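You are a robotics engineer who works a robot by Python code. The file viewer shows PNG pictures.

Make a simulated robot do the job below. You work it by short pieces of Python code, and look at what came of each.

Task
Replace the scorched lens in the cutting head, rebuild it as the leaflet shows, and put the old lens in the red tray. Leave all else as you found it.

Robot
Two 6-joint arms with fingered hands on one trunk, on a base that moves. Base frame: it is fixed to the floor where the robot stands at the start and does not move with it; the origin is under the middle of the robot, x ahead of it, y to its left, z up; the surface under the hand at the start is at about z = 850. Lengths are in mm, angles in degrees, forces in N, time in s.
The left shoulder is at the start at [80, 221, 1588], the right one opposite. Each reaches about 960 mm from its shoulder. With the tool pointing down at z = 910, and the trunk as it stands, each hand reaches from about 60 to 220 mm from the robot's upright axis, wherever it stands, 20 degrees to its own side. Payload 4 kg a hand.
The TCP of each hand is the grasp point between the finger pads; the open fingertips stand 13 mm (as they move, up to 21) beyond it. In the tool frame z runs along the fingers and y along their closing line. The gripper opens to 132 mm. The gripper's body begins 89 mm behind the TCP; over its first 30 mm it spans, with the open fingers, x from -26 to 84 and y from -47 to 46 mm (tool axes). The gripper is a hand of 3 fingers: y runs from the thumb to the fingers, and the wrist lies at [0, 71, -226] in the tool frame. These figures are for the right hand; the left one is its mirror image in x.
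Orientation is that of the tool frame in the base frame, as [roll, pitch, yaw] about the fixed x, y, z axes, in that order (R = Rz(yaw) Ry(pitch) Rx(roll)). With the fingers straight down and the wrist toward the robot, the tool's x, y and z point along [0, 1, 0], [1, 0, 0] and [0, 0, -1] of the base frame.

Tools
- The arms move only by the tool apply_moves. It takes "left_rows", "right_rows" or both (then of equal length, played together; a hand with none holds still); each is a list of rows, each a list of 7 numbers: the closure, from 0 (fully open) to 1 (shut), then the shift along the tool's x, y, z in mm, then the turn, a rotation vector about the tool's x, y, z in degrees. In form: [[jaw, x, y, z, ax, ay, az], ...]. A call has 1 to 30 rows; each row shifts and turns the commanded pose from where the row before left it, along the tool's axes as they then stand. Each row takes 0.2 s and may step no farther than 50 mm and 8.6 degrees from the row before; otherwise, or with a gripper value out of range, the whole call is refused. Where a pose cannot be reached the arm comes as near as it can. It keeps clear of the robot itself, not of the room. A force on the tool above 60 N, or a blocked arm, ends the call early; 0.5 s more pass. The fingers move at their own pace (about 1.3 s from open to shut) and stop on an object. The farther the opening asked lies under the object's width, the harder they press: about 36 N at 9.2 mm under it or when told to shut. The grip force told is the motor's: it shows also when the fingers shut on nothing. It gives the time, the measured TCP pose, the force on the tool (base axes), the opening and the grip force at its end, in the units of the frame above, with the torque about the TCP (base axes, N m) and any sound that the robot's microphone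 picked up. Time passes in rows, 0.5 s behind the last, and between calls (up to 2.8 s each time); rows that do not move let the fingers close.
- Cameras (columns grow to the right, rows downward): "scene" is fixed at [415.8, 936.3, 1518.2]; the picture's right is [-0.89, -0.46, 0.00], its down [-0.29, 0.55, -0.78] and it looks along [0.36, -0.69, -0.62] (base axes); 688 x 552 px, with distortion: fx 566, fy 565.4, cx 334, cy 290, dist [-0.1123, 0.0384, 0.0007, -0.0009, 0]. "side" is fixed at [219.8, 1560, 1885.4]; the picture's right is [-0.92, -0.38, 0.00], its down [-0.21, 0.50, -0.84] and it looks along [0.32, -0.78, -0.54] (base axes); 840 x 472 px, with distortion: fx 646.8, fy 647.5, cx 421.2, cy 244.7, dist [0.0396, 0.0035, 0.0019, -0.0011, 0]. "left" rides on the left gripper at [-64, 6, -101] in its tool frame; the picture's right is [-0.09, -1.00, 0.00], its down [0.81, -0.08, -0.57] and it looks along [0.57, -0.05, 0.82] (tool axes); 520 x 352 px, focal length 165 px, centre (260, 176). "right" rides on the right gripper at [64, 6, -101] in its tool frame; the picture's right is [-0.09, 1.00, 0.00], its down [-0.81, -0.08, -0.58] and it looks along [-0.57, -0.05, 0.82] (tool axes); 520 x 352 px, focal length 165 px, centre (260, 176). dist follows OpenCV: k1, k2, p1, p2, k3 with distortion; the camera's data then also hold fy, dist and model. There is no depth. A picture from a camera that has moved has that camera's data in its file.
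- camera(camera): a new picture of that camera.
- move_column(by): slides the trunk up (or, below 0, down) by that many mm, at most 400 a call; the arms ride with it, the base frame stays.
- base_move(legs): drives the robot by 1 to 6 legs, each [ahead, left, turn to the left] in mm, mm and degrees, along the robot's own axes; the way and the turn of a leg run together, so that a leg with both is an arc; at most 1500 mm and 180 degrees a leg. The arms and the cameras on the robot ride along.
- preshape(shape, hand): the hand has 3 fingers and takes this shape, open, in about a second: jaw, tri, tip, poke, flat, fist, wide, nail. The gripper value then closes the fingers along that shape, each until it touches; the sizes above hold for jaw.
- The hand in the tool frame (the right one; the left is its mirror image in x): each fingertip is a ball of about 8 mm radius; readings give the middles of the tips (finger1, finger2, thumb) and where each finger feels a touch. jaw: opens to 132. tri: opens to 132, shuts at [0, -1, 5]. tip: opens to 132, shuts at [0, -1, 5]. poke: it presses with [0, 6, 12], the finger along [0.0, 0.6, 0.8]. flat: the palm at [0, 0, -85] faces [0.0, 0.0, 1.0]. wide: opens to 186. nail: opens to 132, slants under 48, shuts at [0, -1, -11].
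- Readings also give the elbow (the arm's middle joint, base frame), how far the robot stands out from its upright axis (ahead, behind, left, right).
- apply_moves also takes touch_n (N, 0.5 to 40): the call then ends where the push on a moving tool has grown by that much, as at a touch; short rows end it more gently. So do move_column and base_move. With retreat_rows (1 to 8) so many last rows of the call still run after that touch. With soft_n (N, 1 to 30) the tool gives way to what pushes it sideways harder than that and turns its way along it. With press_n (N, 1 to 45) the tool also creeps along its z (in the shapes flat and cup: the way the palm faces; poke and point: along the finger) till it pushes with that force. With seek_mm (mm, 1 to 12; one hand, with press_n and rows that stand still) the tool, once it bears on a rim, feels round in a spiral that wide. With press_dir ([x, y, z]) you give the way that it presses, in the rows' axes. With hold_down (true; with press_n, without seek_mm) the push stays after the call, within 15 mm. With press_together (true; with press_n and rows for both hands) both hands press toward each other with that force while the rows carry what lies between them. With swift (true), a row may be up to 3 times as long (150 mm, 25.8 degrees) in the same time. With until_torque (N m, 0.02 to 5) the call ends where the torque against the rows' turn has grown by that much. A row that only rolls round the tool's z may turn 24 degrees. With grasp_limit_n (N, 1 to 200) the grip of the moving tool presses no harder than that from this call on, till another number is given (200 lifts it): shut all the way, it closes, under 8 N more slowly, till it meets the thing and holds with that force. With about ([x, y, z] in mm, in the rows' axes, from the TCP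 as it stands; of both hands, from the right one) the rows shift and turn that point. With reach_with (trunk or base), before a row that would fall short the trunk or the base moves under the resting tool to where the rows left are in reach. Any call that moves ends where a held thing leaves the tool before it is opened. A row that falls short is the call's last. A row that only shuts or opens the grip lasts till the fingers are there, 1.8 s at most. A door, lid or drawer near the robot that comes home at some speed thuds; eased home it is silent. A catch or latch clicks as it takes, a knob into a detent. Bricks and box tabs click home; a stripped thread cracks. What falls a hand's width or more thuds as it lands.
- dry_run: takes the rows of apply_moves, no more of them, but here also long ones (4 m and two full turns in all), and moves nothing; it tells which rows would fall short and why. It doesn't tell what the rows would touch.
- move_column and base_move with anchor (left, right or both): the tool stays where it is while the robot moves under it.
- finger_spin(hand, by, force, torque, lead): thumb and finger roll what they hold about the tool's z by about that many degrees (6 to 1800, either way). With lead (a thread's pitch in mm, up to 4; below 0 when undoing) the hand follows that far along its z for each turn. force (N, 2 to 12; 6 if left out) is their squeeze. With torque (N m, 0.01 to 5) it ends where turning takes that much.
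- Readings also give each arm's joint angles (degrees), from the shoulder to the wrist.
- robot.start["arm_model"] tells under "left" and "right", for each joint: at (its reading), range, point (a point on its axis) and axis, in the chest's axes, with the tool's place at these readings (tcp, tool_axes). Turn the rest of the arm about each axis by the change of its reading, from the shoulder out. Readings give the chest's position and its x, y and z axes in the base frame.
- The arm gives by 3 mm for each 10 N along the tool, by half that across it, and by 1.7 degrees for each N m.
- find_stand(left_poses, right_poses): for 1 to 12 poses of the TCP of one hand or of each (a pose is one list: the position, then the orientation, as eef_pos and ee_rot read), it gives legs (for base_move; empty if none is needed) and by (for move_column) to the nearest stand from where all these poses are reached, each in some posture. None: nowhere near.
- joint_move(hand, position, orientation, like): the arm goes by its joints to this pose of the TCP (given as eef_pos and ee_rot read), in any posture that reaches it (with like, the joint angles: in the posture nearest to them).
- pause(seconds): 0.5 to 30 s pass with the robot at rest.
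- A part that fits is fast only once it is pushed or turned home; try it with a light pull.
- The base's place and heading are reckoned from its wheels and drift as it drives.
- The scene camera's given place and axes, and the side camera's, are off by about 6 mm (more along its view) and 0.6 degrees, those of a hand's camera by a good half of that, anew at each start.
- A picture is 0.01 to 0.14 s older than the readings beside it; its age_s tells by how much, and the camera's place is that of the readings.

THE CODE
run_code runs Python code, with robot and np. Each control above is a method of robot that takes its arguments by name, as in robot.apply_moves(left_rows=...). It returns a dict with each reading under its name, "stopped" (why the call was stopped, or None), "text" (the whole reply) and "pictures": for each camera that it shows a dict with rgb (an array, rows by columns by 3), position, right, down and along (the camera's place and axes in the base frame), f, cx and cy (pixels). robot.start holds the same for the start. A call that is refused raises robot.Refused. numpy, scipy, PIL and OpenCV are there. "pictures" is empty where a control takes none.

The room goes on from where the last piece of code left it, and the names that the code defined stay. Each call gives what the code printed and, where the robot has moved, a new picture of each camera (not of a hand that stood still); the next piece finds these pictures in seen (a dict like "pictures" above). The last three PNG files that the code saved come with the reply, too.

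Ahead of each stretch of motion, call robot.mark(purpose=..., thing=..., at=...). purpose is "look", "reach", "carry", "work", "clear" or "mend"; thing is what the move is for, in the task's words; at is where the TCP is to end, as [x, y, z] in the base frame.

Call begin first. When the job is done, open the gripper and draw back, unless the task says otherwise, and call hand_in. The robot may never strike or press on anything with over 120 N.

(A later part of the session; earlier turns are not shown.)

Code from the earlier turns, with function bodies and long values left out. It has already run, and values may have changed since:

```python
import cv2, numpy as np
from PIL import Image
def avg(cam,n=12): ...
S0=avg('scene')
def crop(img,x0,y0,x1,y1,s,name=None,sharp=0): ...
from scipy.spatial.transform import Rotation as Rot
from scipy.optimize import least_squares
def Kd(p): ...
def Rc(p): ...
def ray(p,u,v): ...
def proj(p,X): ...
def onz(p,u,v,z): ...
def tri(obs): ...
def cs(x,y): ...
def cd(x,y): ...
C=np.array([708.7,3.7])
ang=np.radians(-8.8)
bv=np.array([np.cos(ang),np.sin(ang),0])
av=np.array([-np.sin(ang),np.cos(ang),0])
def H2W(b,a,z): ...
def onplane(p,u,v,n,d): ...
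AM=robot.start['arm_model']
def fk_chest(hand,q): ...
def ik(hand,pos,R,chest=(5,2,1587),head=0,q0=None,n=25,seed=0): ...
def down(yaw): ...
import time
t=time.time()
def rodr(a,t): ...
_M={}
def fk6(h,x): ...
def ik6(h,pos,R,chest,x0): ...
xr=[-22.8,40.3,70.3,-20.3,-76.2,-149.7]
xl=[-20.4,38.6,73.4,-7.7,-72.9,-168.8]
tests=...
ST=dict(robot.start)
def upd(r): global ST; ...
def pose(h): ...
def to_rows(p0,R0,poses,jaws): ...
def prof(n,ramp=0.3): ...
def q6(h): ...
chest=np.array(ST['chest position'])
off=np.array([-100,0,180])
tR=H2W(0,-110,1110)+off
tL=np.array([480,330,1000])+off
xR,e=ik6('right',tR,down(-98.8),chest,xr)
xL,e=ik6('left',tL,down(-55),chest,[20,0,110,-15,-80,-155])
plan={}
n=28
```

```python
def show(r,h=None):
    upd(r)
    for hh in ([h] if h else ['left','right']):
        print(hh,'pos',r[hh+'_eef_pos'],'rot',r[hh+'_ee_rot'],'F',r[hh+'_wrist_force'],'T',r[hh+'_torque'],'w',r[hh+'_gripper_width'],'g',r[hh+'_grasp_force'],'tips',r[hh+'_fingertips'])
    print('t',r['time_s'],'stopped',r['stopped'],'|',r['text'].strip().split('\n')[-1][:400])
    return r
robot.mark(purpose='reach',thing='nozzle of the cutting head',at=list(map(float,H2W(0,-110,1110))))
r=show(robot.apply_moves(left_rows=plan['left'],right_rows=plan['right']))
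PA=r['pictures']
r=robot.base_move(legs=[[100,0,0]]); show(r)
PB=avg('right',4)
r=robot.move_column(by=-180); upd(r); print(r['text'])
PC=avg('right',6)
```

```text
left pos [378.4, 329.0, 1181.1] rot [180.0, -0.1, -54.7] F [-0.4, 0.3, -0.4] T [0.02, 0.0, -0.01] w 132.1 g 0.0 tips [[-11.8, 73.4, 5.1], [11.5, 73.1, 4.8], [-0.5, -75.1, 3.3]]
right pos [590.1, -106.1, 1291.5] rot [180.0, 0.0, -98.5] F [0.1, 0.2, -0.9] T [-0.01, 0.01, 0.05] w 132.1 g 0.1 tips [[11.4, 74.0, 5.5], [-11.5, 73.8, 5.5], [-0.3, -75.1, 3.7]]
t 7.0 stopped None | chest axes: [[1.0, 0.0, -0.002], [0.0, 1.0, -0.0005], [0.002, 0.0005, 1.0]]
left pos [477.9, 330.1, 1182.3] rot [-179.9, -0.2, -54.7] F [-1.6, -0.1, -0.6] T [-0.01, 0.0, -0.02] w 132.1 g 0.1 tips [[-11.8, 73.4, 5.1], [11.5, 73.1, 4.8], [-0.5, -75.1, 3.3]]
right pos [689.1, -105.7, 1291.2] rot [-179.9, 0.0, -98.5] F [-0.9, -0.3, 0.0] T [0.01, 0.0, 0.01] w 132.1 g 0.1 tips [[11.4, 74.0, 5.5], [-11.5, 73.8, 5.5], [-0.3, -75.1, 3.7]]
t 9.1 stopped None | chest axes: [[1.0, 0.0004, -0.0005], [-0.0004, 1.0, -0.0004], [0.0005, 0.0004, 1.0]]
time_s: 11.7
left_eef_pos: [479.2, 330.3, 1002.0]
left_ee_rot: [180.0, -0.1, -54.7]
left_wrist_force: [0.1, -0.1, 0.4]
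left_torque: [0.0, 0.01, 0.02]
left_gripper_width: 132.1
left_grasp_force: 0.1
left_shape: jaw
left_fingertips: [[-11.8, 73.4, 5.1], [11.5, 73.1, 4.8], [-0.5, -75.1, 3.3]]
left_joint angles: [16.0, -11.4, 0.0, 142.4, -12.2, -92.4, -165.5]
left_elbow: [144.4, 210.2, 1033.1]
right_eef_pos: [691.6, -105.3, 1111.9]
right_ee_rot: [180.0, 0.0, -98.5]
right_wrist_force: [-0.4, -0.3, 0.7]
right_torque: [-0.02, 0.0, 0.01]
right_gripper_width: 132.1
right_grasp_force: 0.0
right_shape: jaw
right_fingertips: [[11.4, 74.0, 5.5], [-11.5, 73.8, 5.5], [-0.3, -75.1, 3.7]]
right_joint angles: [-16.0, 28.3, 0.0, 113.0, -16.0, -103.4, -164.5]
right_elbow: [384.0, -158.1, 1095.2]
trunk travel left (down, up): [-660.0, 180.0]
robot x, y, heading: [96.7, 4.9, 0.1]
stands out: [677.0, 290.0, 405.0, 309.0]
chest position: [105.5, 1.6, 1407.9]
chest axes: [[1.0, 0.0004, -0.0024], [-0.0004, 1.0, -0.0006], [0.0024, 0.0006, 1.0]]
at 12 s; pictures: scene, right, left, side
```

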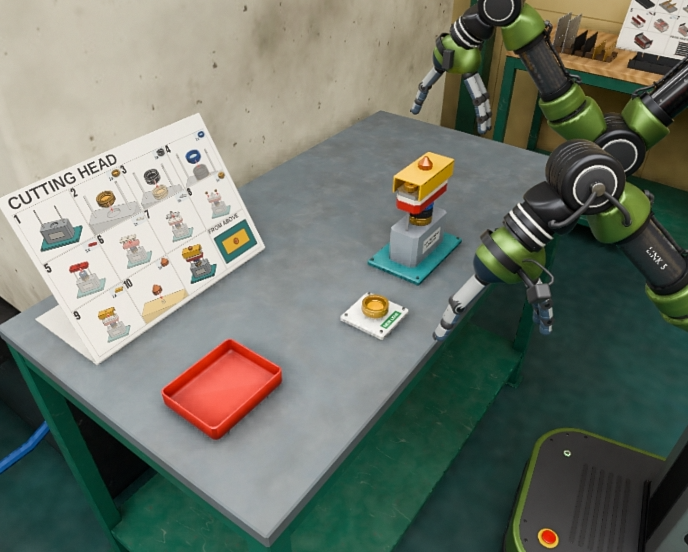

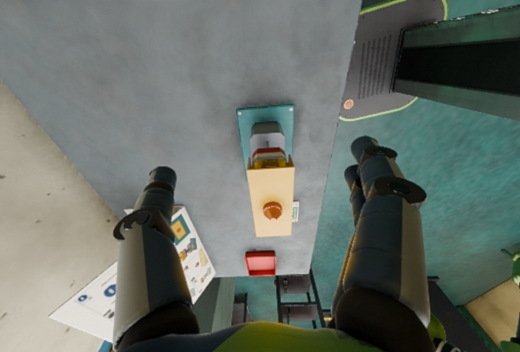

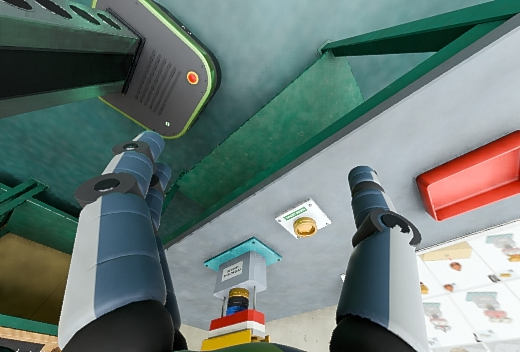

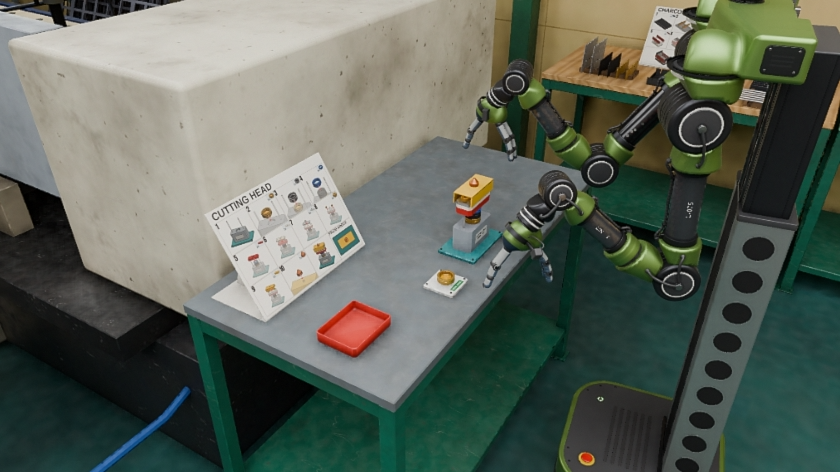

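```python
S1=avg('scene',8); D1=avg('side',8); L1=avg('left',8)
crop(PC['rgb'],220,95,320,245,8,'a.png')
crop(L1['rgb'],190,185,345,352,7,'b.png')
crop(S1['rgb'],330,140,470,345,6,'c.png')
for p in (PB,PC,L1): print({k:(np.round(v,4).tolist()) for k,v in p.items() if k!='rgb'})
```

```text
{'position': [673.1, -169.0, 1393.1], 'right': [-0.9706, 0.2406, -0.0024], 'down': [0.1958, 0.7954, 0.5737], 'along': [0.1399, 0.5564, -0.819], 'f': 164.9, 'cx': 260.0, 'cy': 176.0, 'age_s': 0.03, 'std': 2.6991000175476074}
{'position': [676.9, -167.8, 1212.8], 'right': [-0.9705, 0.241, -0.0018], 'down': [0.1962, 0.7948, 0.5741], 'along': [0.1398, 0.5568, -0.8187], 'f': 164.9, 'cx': 260.0, 'cy': 176.0, 'age_s': 0.027, 'std': 3.241300106048584}
{'position': [437.4, 380.4, 1101.6], 'right': [0.759, 0.6512, -0.0008], 'down': [0.5325, -0.6199, 0.5764], 'along': [0.3749, -0.4379, -0.8171], 'f': 164.9, 'cx': 260.0, 'cy': 176.0, 'age_s': 0.02, 'std': 4.057499885559082}
at 12 s; pictures: a.png, b.png, c.png
```

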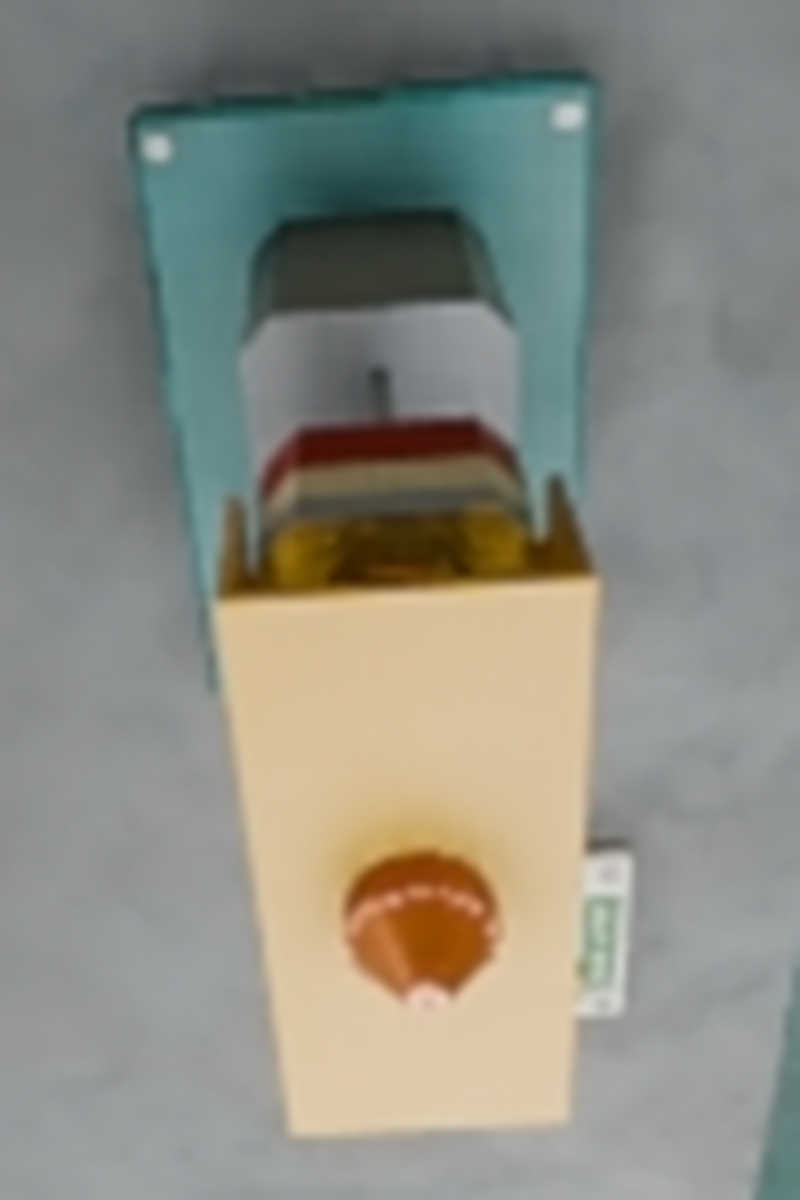

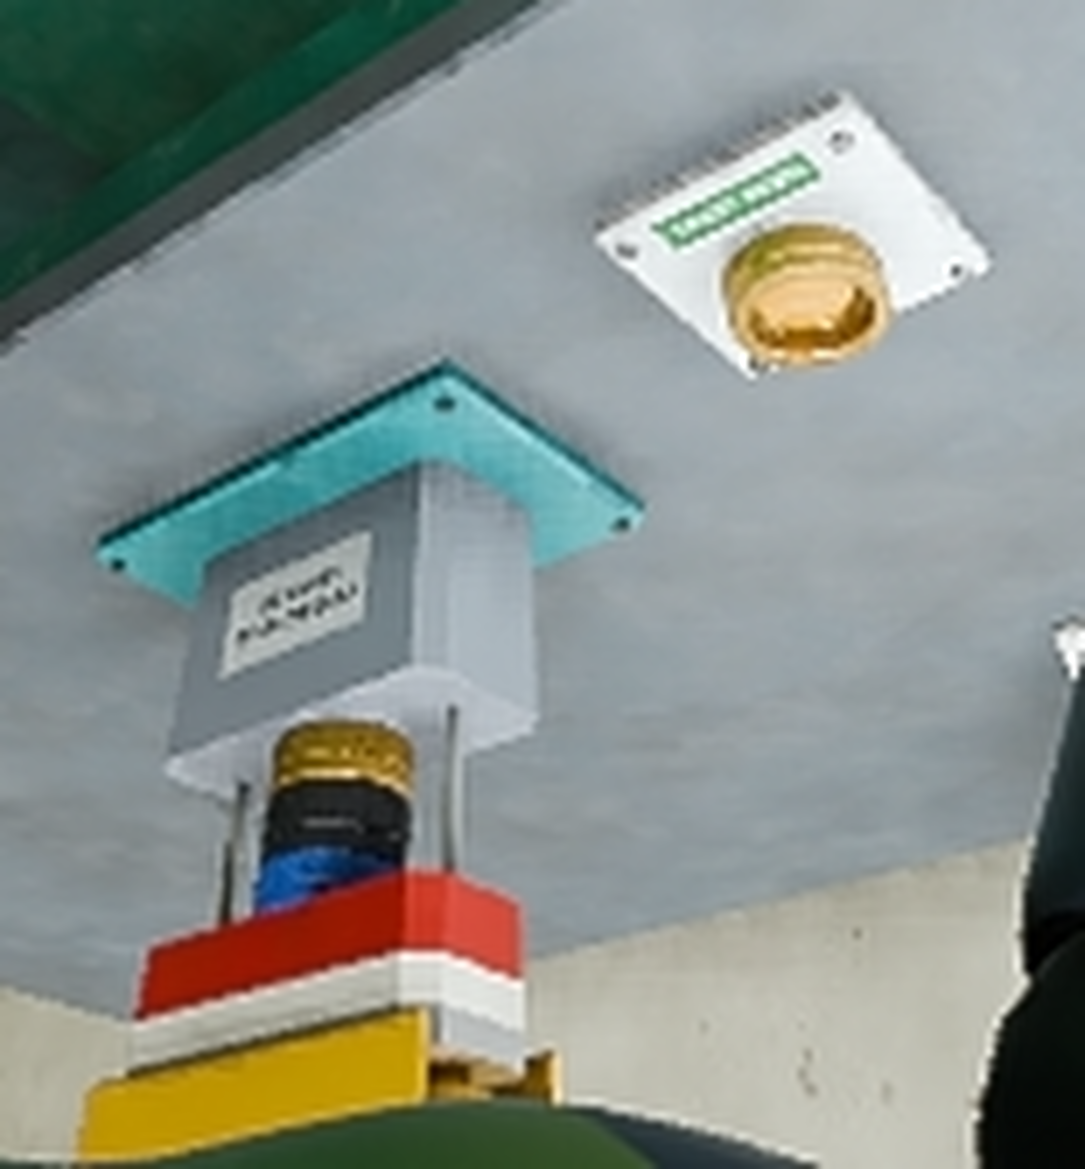

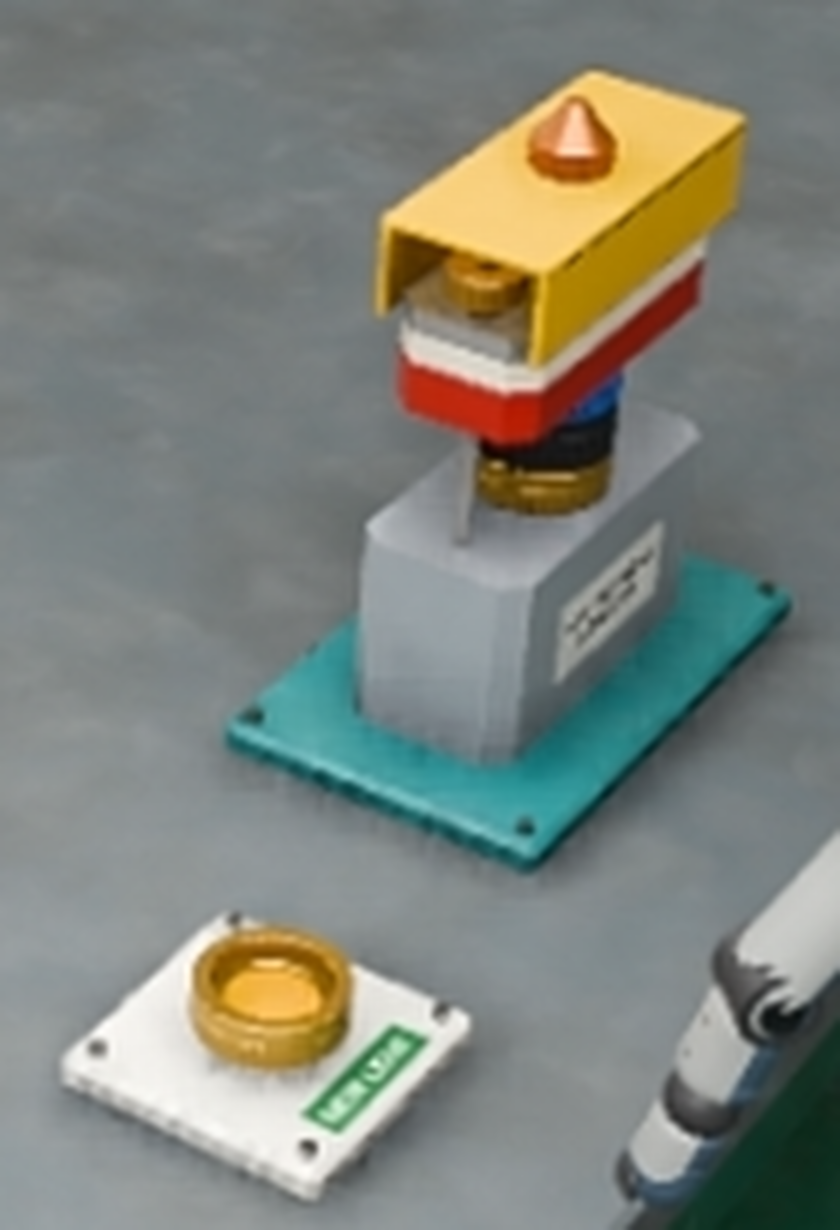

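```python
a=crop(PC['rgb'],125,150,205,250,7); b=crop(PC['rgb'],330,120,430,220,7)
a2=crop(L1['rgb'],100,115,200,215,7); b2=crop(L1['rgb'],330,150,410,250,7)
Image.fromarray(np.vstack([np.hstack([a,b]),np.hstack([a2,b2])])).save('a.png')
def tool2w(h,v,st=None):
    p,R=pose(h); return p+np.atleast_2d(v)@R.T
print(proj(PC,tool2w('right',ST['right_fingertips'])))
print(proj(L1,tool2w('left',ST['left_fingertips'])))
print(proj(PB,[H2W(0,0,1044),H2W(0,0,856)]))
crop(PB['rgb'],235,75,305,185,10,'b.png')
crop(D1['rgb'],415,165,510,305,8,'c.png')
```

```text
[[367.1 141.8]
 [358.5 169.7]
 [164.2 174.1]]
[[153.3 143.4]
 [162.  172. ]
 [357.3 175.1]]
[[263.3 152.2]
 [262.5 126.1]]
at 12 s; pictures: a.png, b.png, c.png
```

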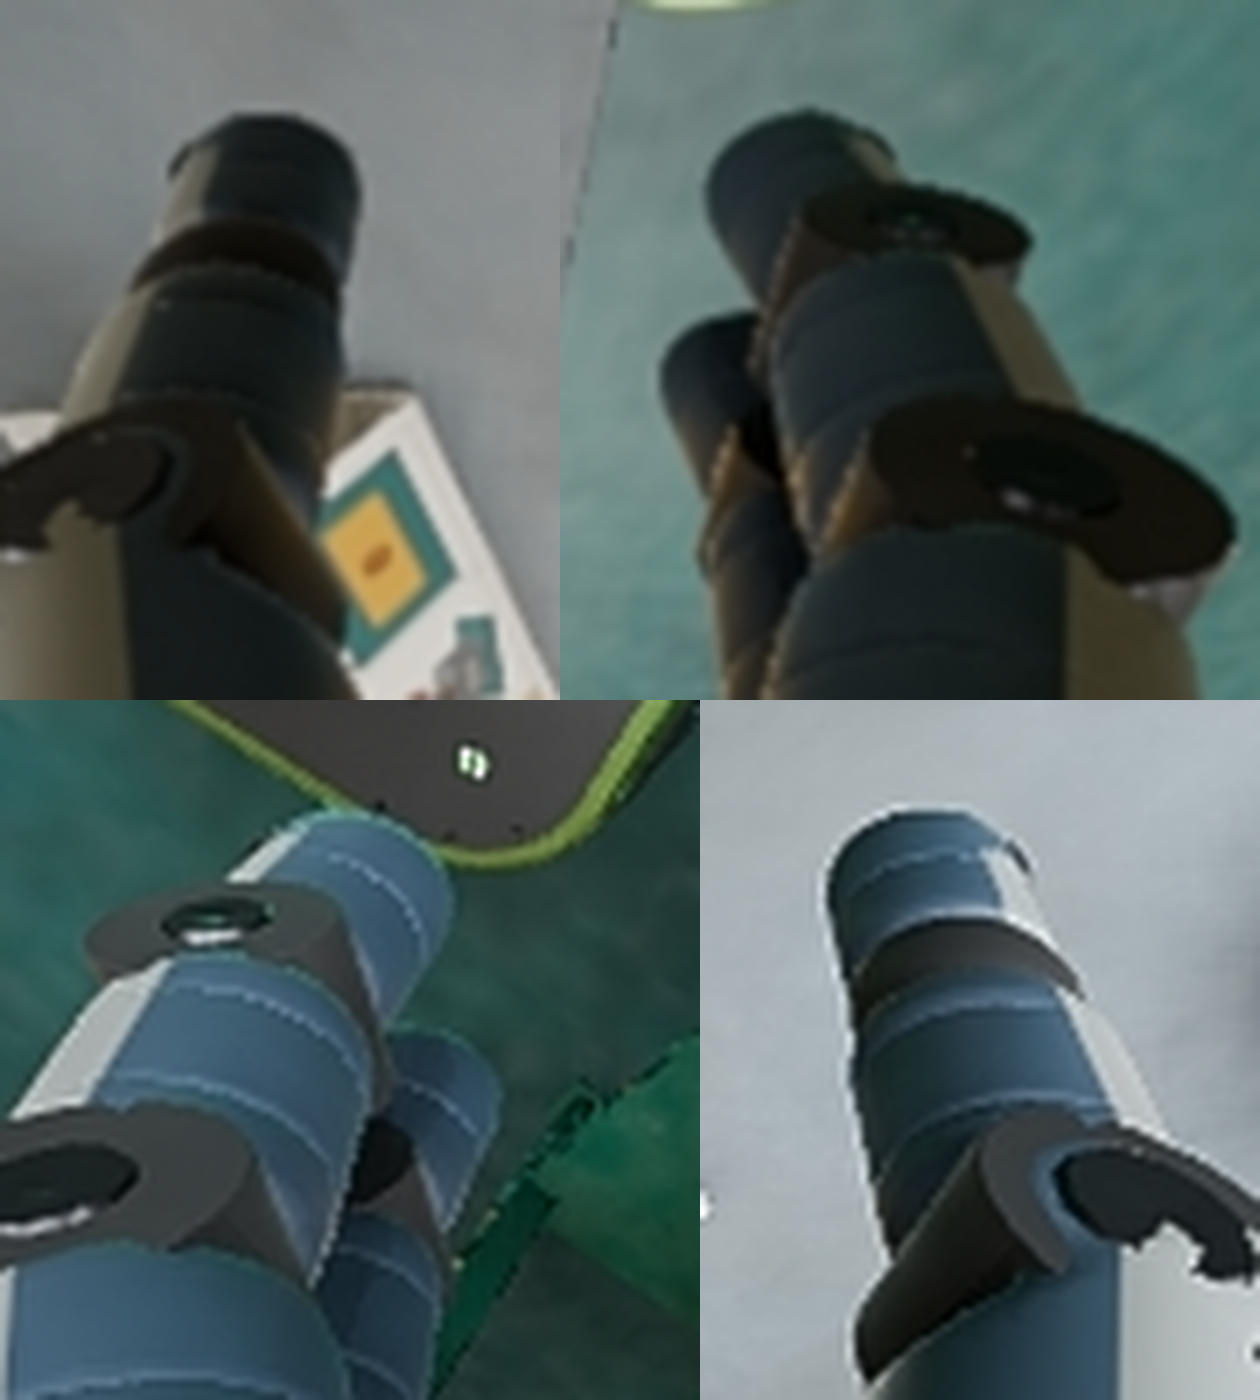

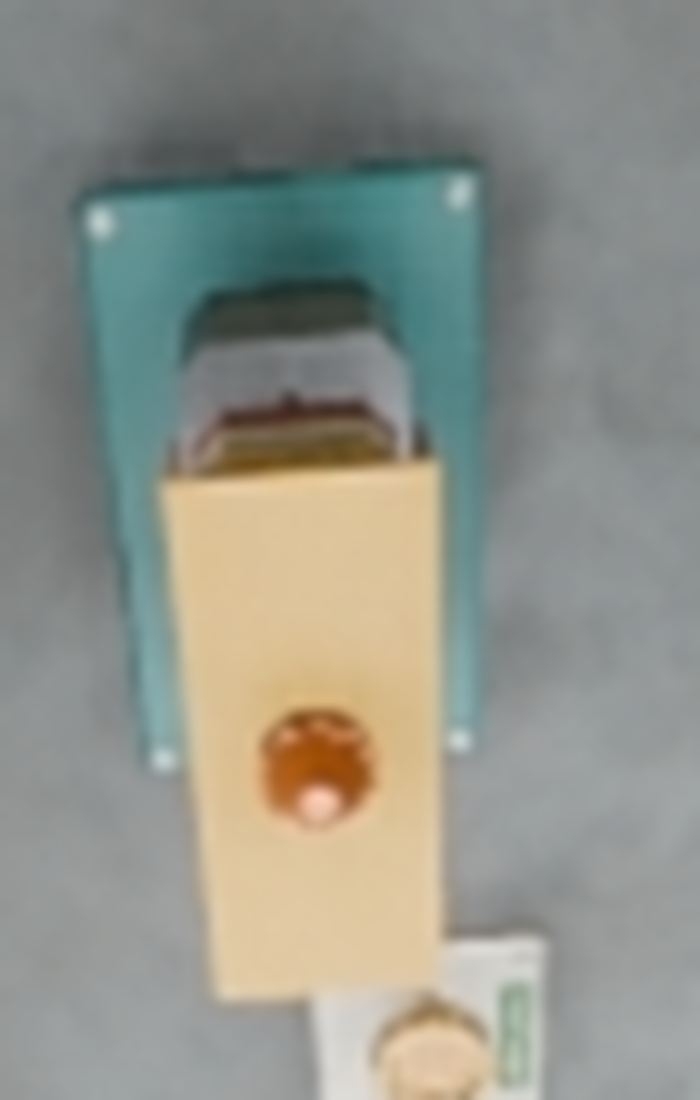

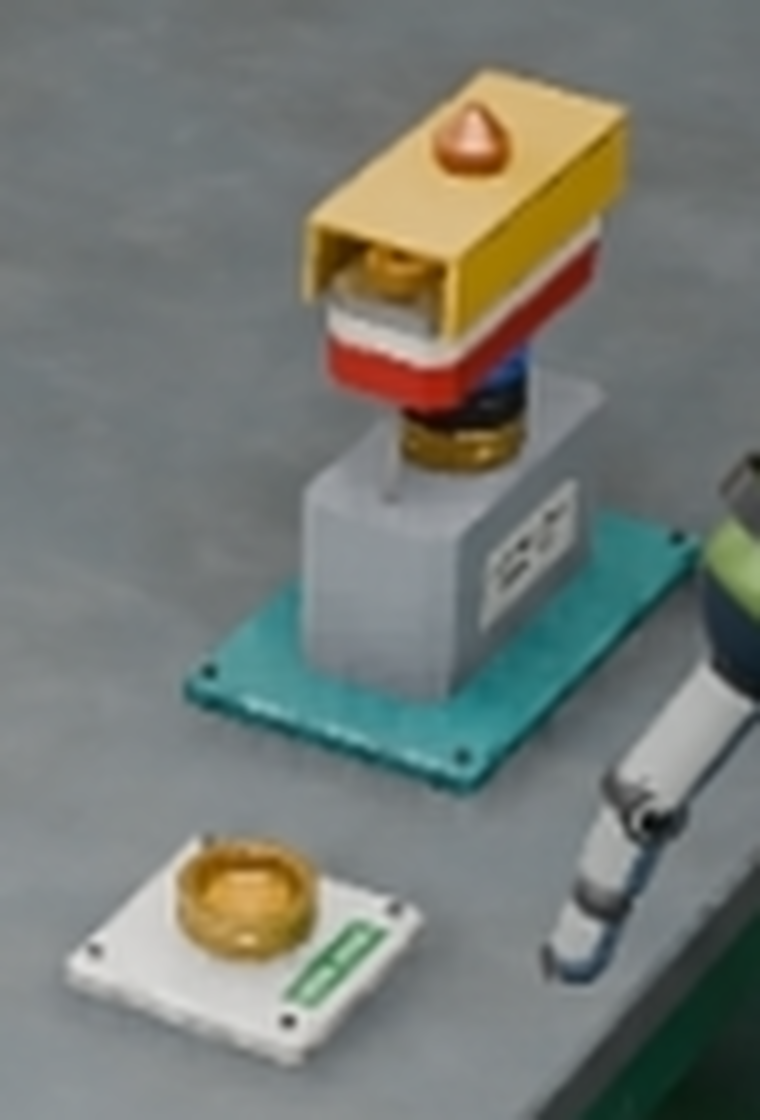

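```python
def cp(x0,y0,s): return lambda x,y:(x0+(x+.5)/s-.5,y0+(y+.5)/s-.5)
OBS=[]  # (camname, pic, pointname, u, v, sigma)
def add(cam,p,f,d,sig=0.4):
    for k,q in d.items(): OBS.append((cam,p,k,*f(*q),sig))
# names: s+- = screw at (b sign, a sign); c = cover top corner; cb = cover bottom corner
add('right',PC,cp(220,95,8),{'s+-':(157,148),'s--':(568,116),'c+-':(217,601),'c--':(599,575),'c++':(289,1137),'c-+':(571,1123),'noz':(427,999),'rod-':(379,373),'l--':(611,875),'l-+':(603,1005)})
add('right',PB,cp(235,75,10),{'s+-':(101,221),'s--':(460,192),'s++':(163,758),'s-+':(459,740),'c+-':(162,479),'c--':(441,460),'c++':(216,1001),'c-+':(442,988),'noz':(318,803)})
add('left',L1,cp(190,185,7),{'s-+':(444,403),'s++':(623,523),'s--':(118,566),'rod+':(452,709),'rod-':(243,786),'l-+':(841,139),'l--':(626,249),'l++':(958,270),'l+-':(758,366),'cb-+':(428,1006),'cb++':(556,1050)},0.5)
add('scene',S1,cp(330,140,6),{'s++':(252,715),'s-+':(525,826),'s--':(767,588),'c+-':(593,69),'c--':(747,116),'c-+':(543,275),'c++':(383,216),'noz':(575,100),'rod+':(461,541),'l++':(97,1047),'l-+':(308,1147),'l--':(442,1008),'l+-':(235,918),'cb-+':(535,367),'cb++':(376,316)})
add('side',D1,cp(415,165,8),{'s++':(209,671),'s-+':(463,756),'s--':(678,538),'c+-':(488,68),'c--':(631,108),'c-+':(453,262),'c++':(307,220),'noz':(474,106),'rod+':(390,499),'l++':(95,950),'l-+':(288,1021),'l--':(395,908)})
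G0=dict(cx=708.7,cy=3.7,ang=-8.8,sb=50,sa=80,sz=858,cb=28,ca=68,cz=1044,cbz=1013,cang=0,nz=1067,ra=48,rz=927,lx=704,ly=228,lang=-8.8,lb=38,la=38,lz=858)
FREE={}
def wpt(g,k):
    if k in FREE: return np.array([g[k+'x'],g[k+'y'],g[k+'z']])
    sg=lambda c:1 if c=='+' else -1
    def hw(b,a,z,an=g['ang'],c=(g['cx'],g['cy'])):
        t=np.radians(an); return np.array([c[0]+b*np.cos(t)-a*np.sin(t),c[1]+b*np.sin(t)+a*np.cos(t),z])
    if k=='noz': return hw(0,0,g['nz'])
    if k[:4]=='rodt': return hw(0,sg(k[4])*g['ra'],g['rtz'])
    if k[:3]=='rod': return hw(0,sg(k[3])*g['ra'],g['rz'])
    if k[:2]=='cb': return hw(sg(k[2])*g['cb'],sg(k[3])*g['ca'],g['cbz'],g['ang']+g['cang'])
    if k[0]=='s': return hw(sg(k[1])*g['sb'],sg(k[2])*g['sa'],g['sz'])
    if k[0]=='c': return hw(sg(k[1])*g['cb'],sg(k[2])*g['ca'],g['cz'],g['ang']+g['cang'])
    if k[0]=='l': return hw(sg(k[1])*g['lb'],sg(k[2])*g['la'],g['lz'],g['lang'],(g['lx'],g['ly']))
CAMS=['right','left','scene','side']; CE={c:np.zeros(6) for c in CAMS}
def corr(cam,p,e=None):
    e=CE[cam] if e is None else e; R=Rc(p); q=dict(p)
    q['position']=np.array(p['position'])+R.T@e[:3]; R2=Rot.from_rotvec(np.radians(e[3:])).as_matrix()@R
    q['right'],q['down'],q['along']=R2; return q
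EXTRA=[]
def solve(verbose=True):
    global G,CE
    keys=list(G0)
    def unp(x): return dict(zip(keys,x[:len(keys)])),{c:x[len(keys)+6*i:len(keys)+6*i+6] for i,c in enumerate(CAMS)}
    def f(x,rep=False):
        g,ce=unp(x); r=[]; cache={}
        for cam,p,k,u,v,s in OBS:
            if id(p) not in cache: cache[id(p)]=corr(cam,p,ce[cam])
            d=proj(cache[id(p)],wpt(g,k))[0]-[u,v]; r+=list(d/s)
            if rep and np.abs(d).max()>0.7: print('  res',cam,k,d)
        for c in CAMS:
            sp,sr=((2.2,2.2,3),.3) if c in('left','right') else ((6,6,9),.6)
            r+=list(ce[c][:3]/sp)+list(ce[c][3:]/sr)
        for fn in EXTRA: r+=list(np.atleast_1d(fn(g,ce)))
        r+=[(g[k]-G0[k])/200 for k in keys]
        return np.array(r)
    s=least_squares(f,np.r_[[G0[k] for k in keys],np.zeros(24)],loss='soft_l1')
    G,CE=unp(s.x); sd=np.sqrt(np.diag(np.linalg.inv(s.jac.T@s.jac)))
    if verbose:
        f(s.x,True); print({k:(round(G[k],1),round(sd[i],1)) for i,k in enumerate(keys)})
        for c in CAMS: print(c,np.round(CE[c],2).tolist())
EXTRA.append(lambda g,ce:(g['sz']-858)/4)
solve()
print(proj(corr('right',PC),tool2w('right',ST['right_fingertips'])))
print(proj(corr('left',L1),tool2w('left',ST['left_fingertips'])))
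```

```text
res right s-- [ 0.5 -0.7]
  res right c-- [-0.8  0.3]
  res left rod+ [ 0.8 -0.1]
  res left cb++ [0.7 0.1]
{'cx': (np.float64(698.9), np.float64(2.4)), 'cy': (np.float64(3.3), np.float64(2.1)), 'ang': (np.float64(-9.3), np.float64(0.3)), 'sb': (np.float64(51.9), np.float64(0.4)), 'sa': (np.float64(86.6), np.float64(0.5)), 'sz': (np.float64(865.7), np.float64(2.6)), 'cb': (np.float64(28.3), np.float64(0.3)), 'ca': (np.float64(66.5), np.float64(0.5)), 'cz': (np.float64(1048.1), np.float64(2.2)), 'cbz': (np.float64(1015.3), np.float64(2.3)), 'cang': (np.float64(-0.2), np.float64(0.3)), 'nz': (np.float64(1069.6), np.float64(2.3)), 'ra': (np.float64(50.5), np.float64(0.8)), 'rz': (np.float64(935.5), np.float64(2.5)), 'lx': (np.float64(695.4), np.float64(2.4)), 'ly': (np.float64(225.3), np.float64(2.2)), 'lang': (np.float64(-9.2), np.float64(0.4)), 'lb': (np.float64(36.7), np.float64(0.4)), 'la': (np.float64(37.1), np.float64(0.4)), 'lz': (np.float64(866.2), np.float64(2.5))}
right [1.79, -0.58, 0.59, 0.48, -0.31, 0.15]
left [0.93, 0.1, 2.45, -0.09, -0.19, 0.26]
scene [-2.91, -0.89, -2.27, -0.03, -0.58, -0.36]
side [0.64, -1.91, 3.5, -0.08, -0.31, -0.01]
[[364.  141.4]
 [355.5 169.4]
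 [160.1 173.2]]
[[149.  142.2]
 [158.1 171.5]
 [357.3 175.7]]
at 12 s; pictures: none, as the robot has not moved
```

```python
def seth():
    global C,ang,av,bv
    C=np.array([G['cx'],G['cy']]); ang=np.radians(G['ang'])
    bv=np.array([np.cos(ang),np.sin(ang),0]); av=np.array([-np.sin(ang),np.cos(ang),0])
seth()
def W2H(X): Y=np.array(X)-H2W(0,0,0); return np.array([Y@bv,Y@av,Y[2]])
JAW={'left':0.,'right':0.}
def smooth_path(pts,rad):
    pts=[np.array(p,float) for p in pts]; out=[pts[0]]
    for i in range(1,len(pts)-1):
        a,b,c=pts[i-1],pts[i],pts[i+1]; r=rad[i-1] if np.ndim(rad) else rad
        la,lc=np.linalg.norm(a-b),np.linalg.norm(c-b)
        ra=min(r,la*(0.999 if i==1 else .499)); rc=min(r,lc*(0.999 if i==len(pts)-2 else .499))
        p,q=b+(a-b)/la*ra,b+(c-b)/lc*rc
        for t in np.linspace(0,1,15): out.append((1-t)**2*p+2*t*(1-t)*b+t*t*q)
    out.append(pts[-1]); out=np.array(out); s=np.r_[0,np.cumsum(np.linalg.norm(np.diff(out,axis=0),axis=1))]
    return out,s
def mkrows(h,pts,R1=None,jaw=None,step=30,rad=40,n=None,jw=(0,1),rw=(0,1),ramp=0.35,start=None,tail=0):
    p0,R0=pose(h) if start is None else start
    if R1 is None: R1=R0
    out,s=smooth_path([p0]+list(pts),rad); L=s[-1]
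    rv=Rot.from_matrix(R0.T@R1).as_rotvec()
    if n is None: n=int(np.clip(np.ceil(max(L/step,np.degrees(np.linalg.norm(rv))/5/(rw[1]-rw[0]))*1.35)+1,2,30-tail))
    j0=JAW[h]; j1=j0 if jaw is None else jaw
    ps=[];js=[]
    for u in prof(n,ramp):
        p=np.array([np.interp(u*L,s,out[:,k]) for k in range(3)])
        w=np.clip((u-rw[0])/(rw[1]-rw[0]),0,1); ps.append((p,R0@Rot.from_rotvec(rv*w).as_matrix()))
        js.append(j0+(j1-j0)*np.clip((u-jw[0])/(jw[1]-jw[0]),0,1))
    return to_rows(p0,R0,ps,js)+[[float(j1),0,0,0,0,0,0]]*tail
def run(h,rows,**kw):
    r=robot.apply_moves(**{h+'_rows':rows},**kw); JAW[h]=rows[-1][0]; show(r,h)
    extra=[l for l in r['text'].split('\n') if not l.startswith(('left_','right_','time_s','trunk','robot x','stands','chest'))]
    tch=[l for l in r['text'].split('\n') if l.startswith(h) and ('touch' in l or 'mean' in l)]
    if extra or tch: print('  >>',extra,tch)
    print('  H:',W2H(r[h+'_eef_pos']))
    return r
def go(h,pts,yaw=None,jaw=None,kw={},**k):
    return run(h,mkrows(h,pts,None if yaw is None else down(yaw),jaw,**k),**kw)
def mark(p,t,at): robot.mark(purpose=p,thing=t,at=[float(round(x,1)) for x in at])
YW=G['ang']-90
mark('reach','nozzle of the cutting head',H2W(0,0,1062))
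show(robot.preshape(shape='tip',hand='right'),'right')
go('right',[H2W(0,-10,1105),H2W(0,0,1088)],YW,jaw=0.62,rad=30)
PD=avg('right',6)
print(proj(corr('right',PD),tool2w('right',ST['right_fingertips'])))
crop(PD['rgb'],180,100,340,300,6,'a.png')
S2=avg('scene',4); crop(S2['rgb'],380,90,480,230,8,'b.png')
```

```text
right pos [691.1, -105.6, 1112.1] rot [180.0, 0.0, -98.5] F [-0.3, -0.9, -0.5] T [-0.01, -0.02, 0.03] w 132.1 g 0.1 tips [[11.4, 74.0, 5.5], [-11.5, 73.8, 5.5], [-0.3, -75.1, 3.7]]
t 12.6 stopped None | chest axes: [[1.0, 0.0004, -0.002], [-0.0004, 1.0, -0.0005], [0.002, 0.0005, 1.0]]
right pos [699.2, 3.9, 1086.8] rot [180.0, -0.2, -99.1] F [-0.1, -0.7, 0.4] T [-0.01, -0.02, -0.01] w 43.8 g 0.0 tips [[12.6, 27.4, 4.0], [-11.9, 27.3, 4.3], [0.2, -27.2, 3.5]]
t 14.6 stopped None | chest axes: [[1.0, 0.0004, -0.002], [-0.0004, 1.0, -0.0007], [0.002, 0.0007, 1.0]]
  >> ["right joints allow a turn about the tool's z of: [40.0, -20.0]"] []
  H: [   0.2    0.7 1086.8]
[[295.1 146.9]
 [293.8 175.6]
 [220.7 168.5]]
at 15 s; pictures: scene, right, side, a.png, b.png
```

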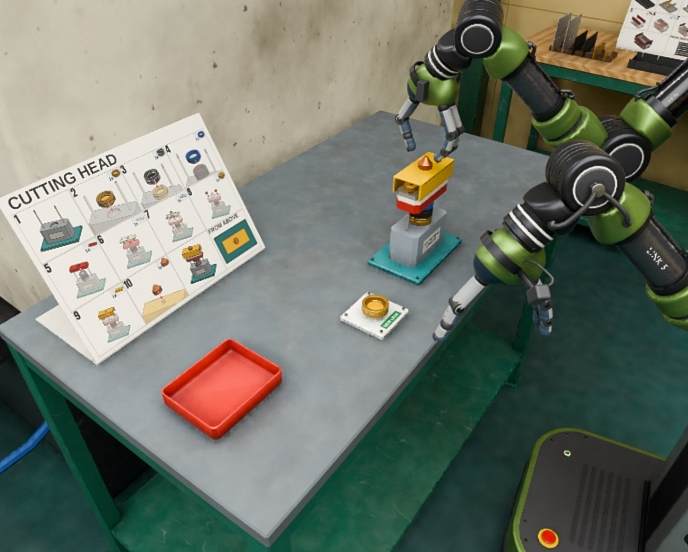

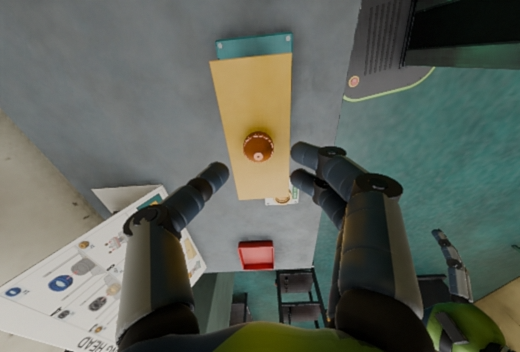

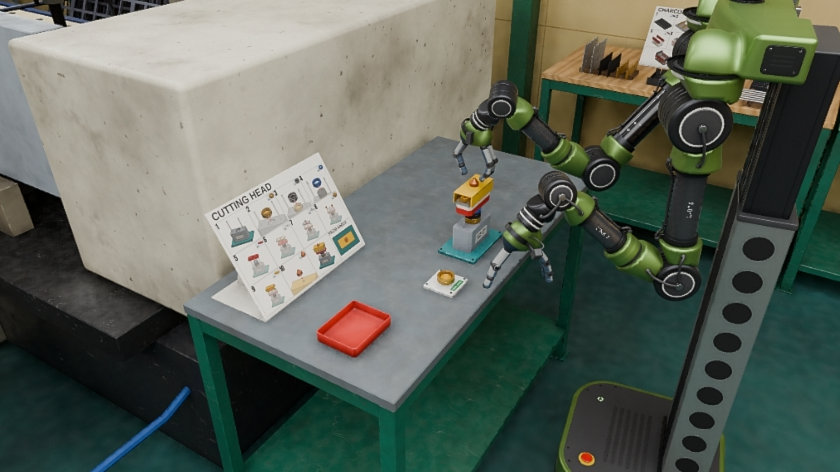

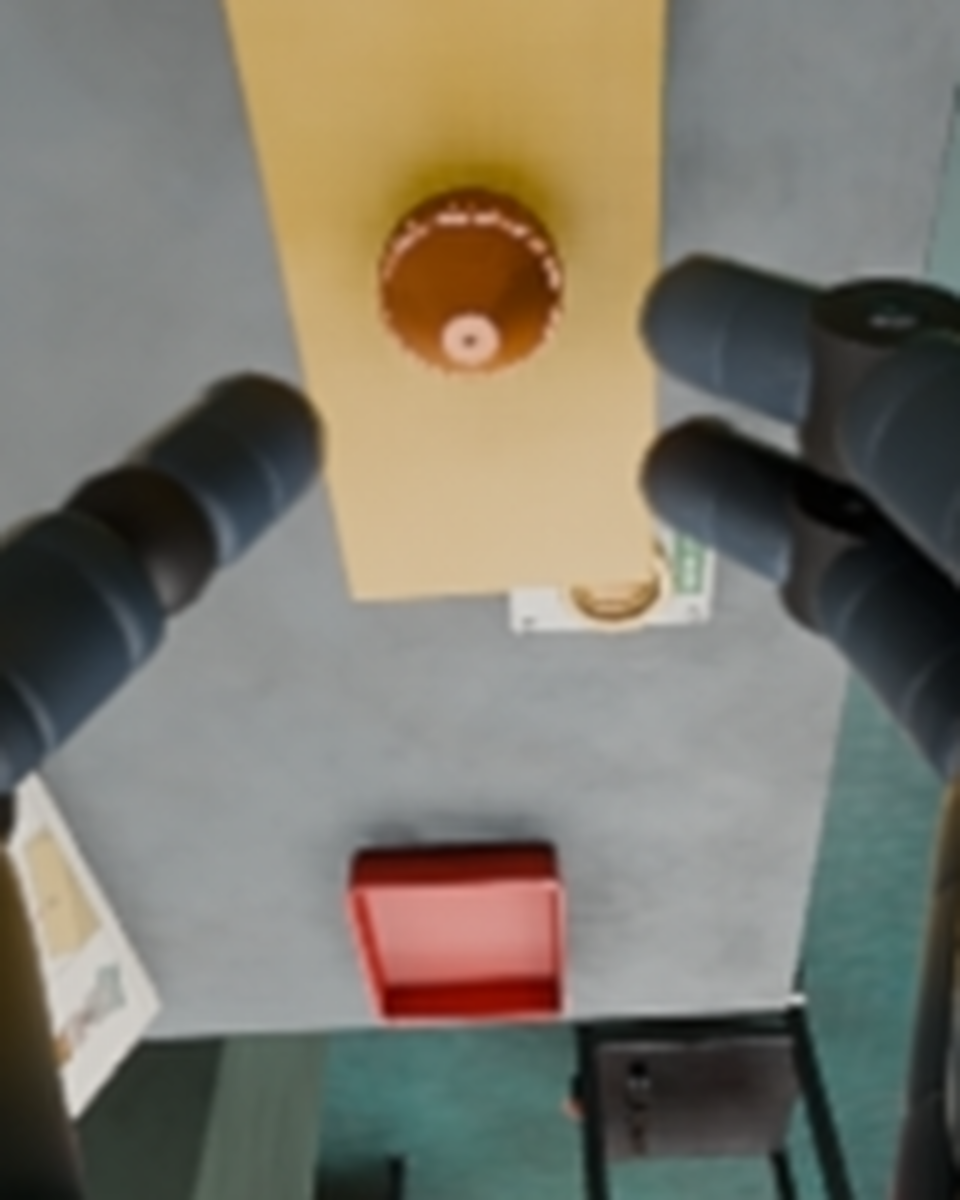

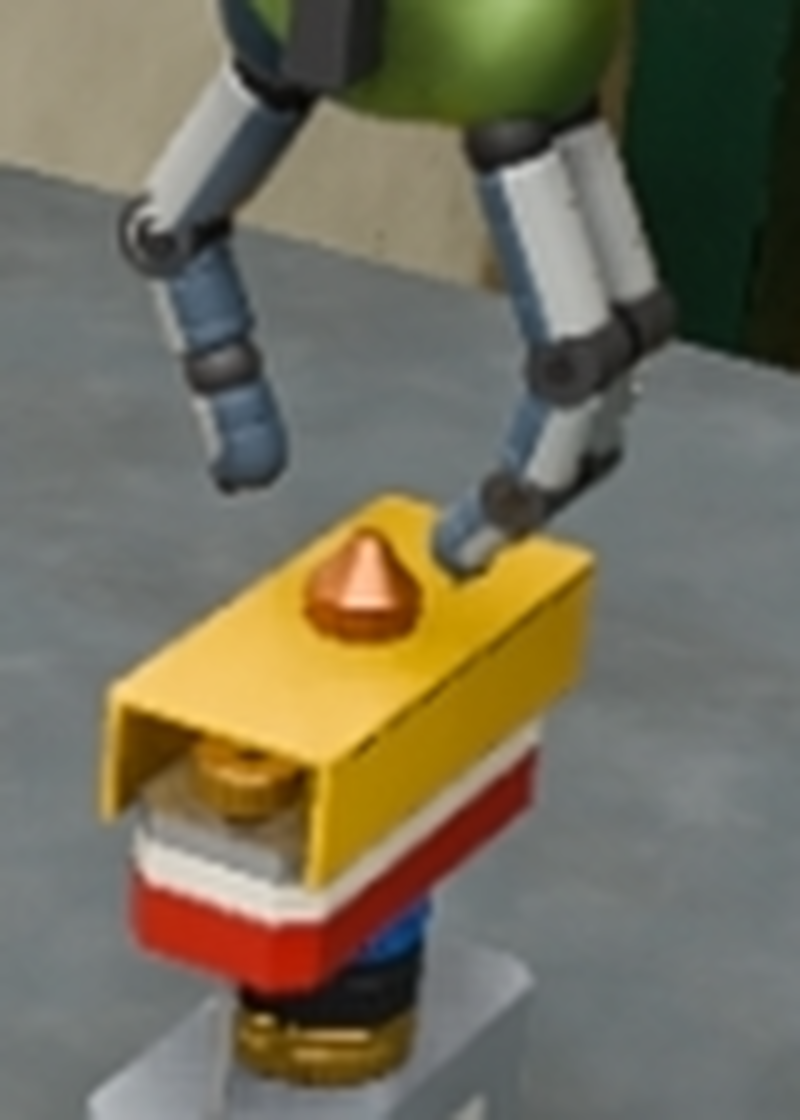

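```python
crop(PD['rgb'],195,20,315,220,6,'a.png')
T=tool2w('right',ST['right_fingertips'])
def overlay(cam,p,box,s,pts=(),circs=(),balls=(),name=None):
    q=corr(cam,p); x0,y0,x1,y1=box; c=crop(p['rgb'],*box,s).copy()
    f=lambda uv:((np.array(uv)-[x0,y0]+.5)*s-.5)
    for X in pts:
        u=f(proj(q,X)[0]); cv2.drawMarker(c,(int(u[0]),int(u[1])),(255,0,255),cv2.MARKER_CROSS,10,1)
    for X,r in circs:
        t=np.linspace(0,2*np.pi,60); u=f(proj(q,np.array(X)+r*np.c_[np.cos(t),np.sin(t),0*t]))
        for w in u: cv2.circle(c,(int(w[0]),int(w[1])),1,(0,255,0),-1)
    for X,r in balls:
        d=X-q['position']; d/=np.linalg.norm(d); e1=np.cross(d,[0,1,0.3]); e1/=np.linalg.norm(e1); e2=np.cross(d,e1)
        t=np.linspace(0,2*np.pi,40); u=f(proj(q,X+r*(np.outer(np.cos(t),e1)+np.outer(np.sin(t),e2))))
        for w in u: cv2.circle(c,(int(w[0]),int(w[1])),1,(0,255,255),-1)
    if name: Image.fromarray(c).save(name)
    return c
overlay('right',PD,(195,120,330,215),9,pts=[wpt(G,k) for k in ('noz','c++','c-+')],balls=[(t,8) for t in T],circs=[(H2W(0,0,G['cz']+8),14)],name='b.png')
overlay('scene',S2,(395,125,465,195),14,pts=[wpt(G,k) for k in ('noz','c++','c-+')],balls=[(t,8) for t in T],circs=[(H2W(0,0,G['cz']+8),14),(H2W(0,0,G['cz']),14)],name='c.png');
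```

```text
at 15 s; pictures: a.png, b.png, c.png
```

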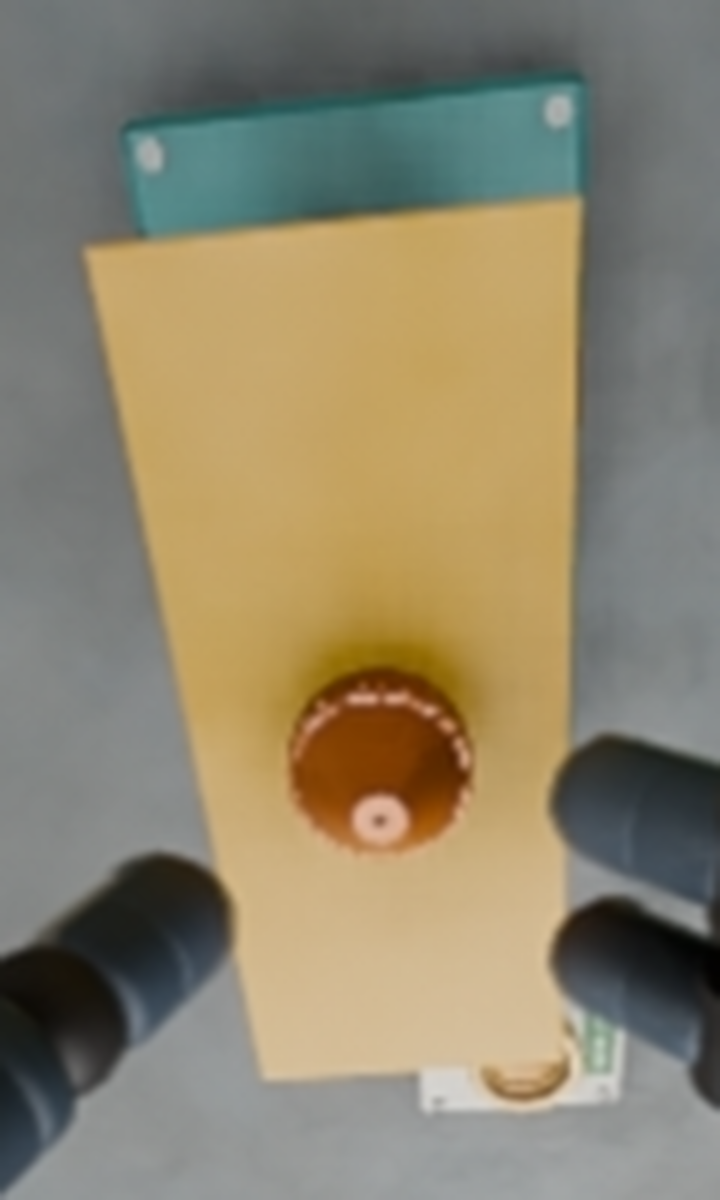

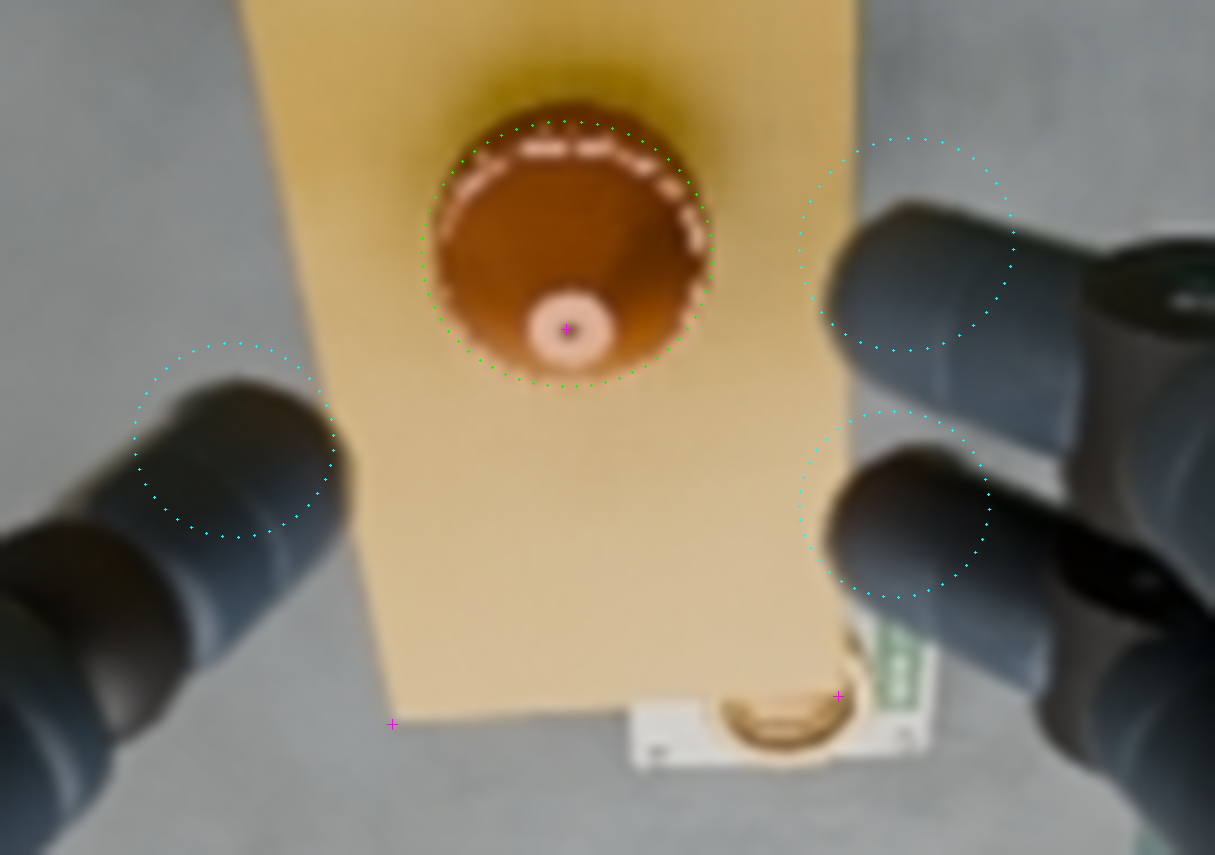

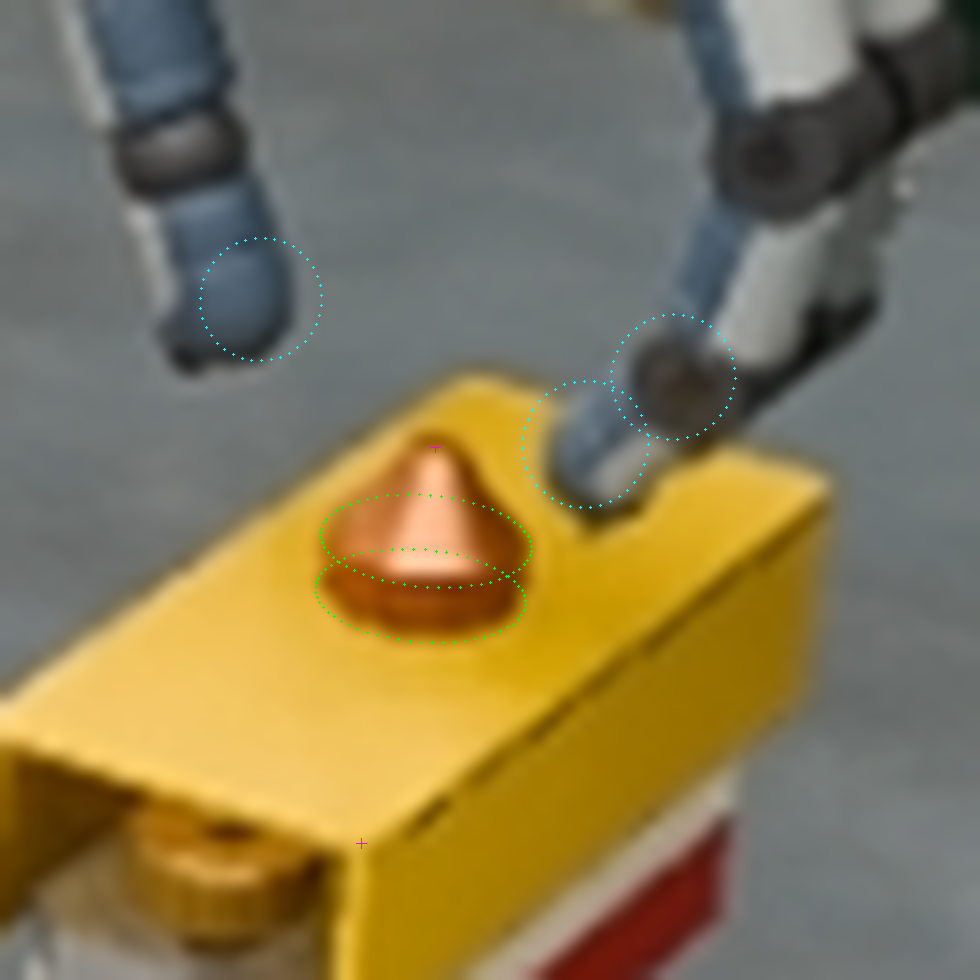

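```python
r=robot.camera(camera='right'); print(r['text']); print(r.keys())
print(PD['position'],r['pictures']['right']['position'])
```

```text
taken
dict_keys(['stopped', 'text', 'taken', 'pictures'])
[ 683.8  -58.3 1187.4] [ 683.8  -58.3 1187.4]
at 15 s; pictures: none, as the robot has not moved
```

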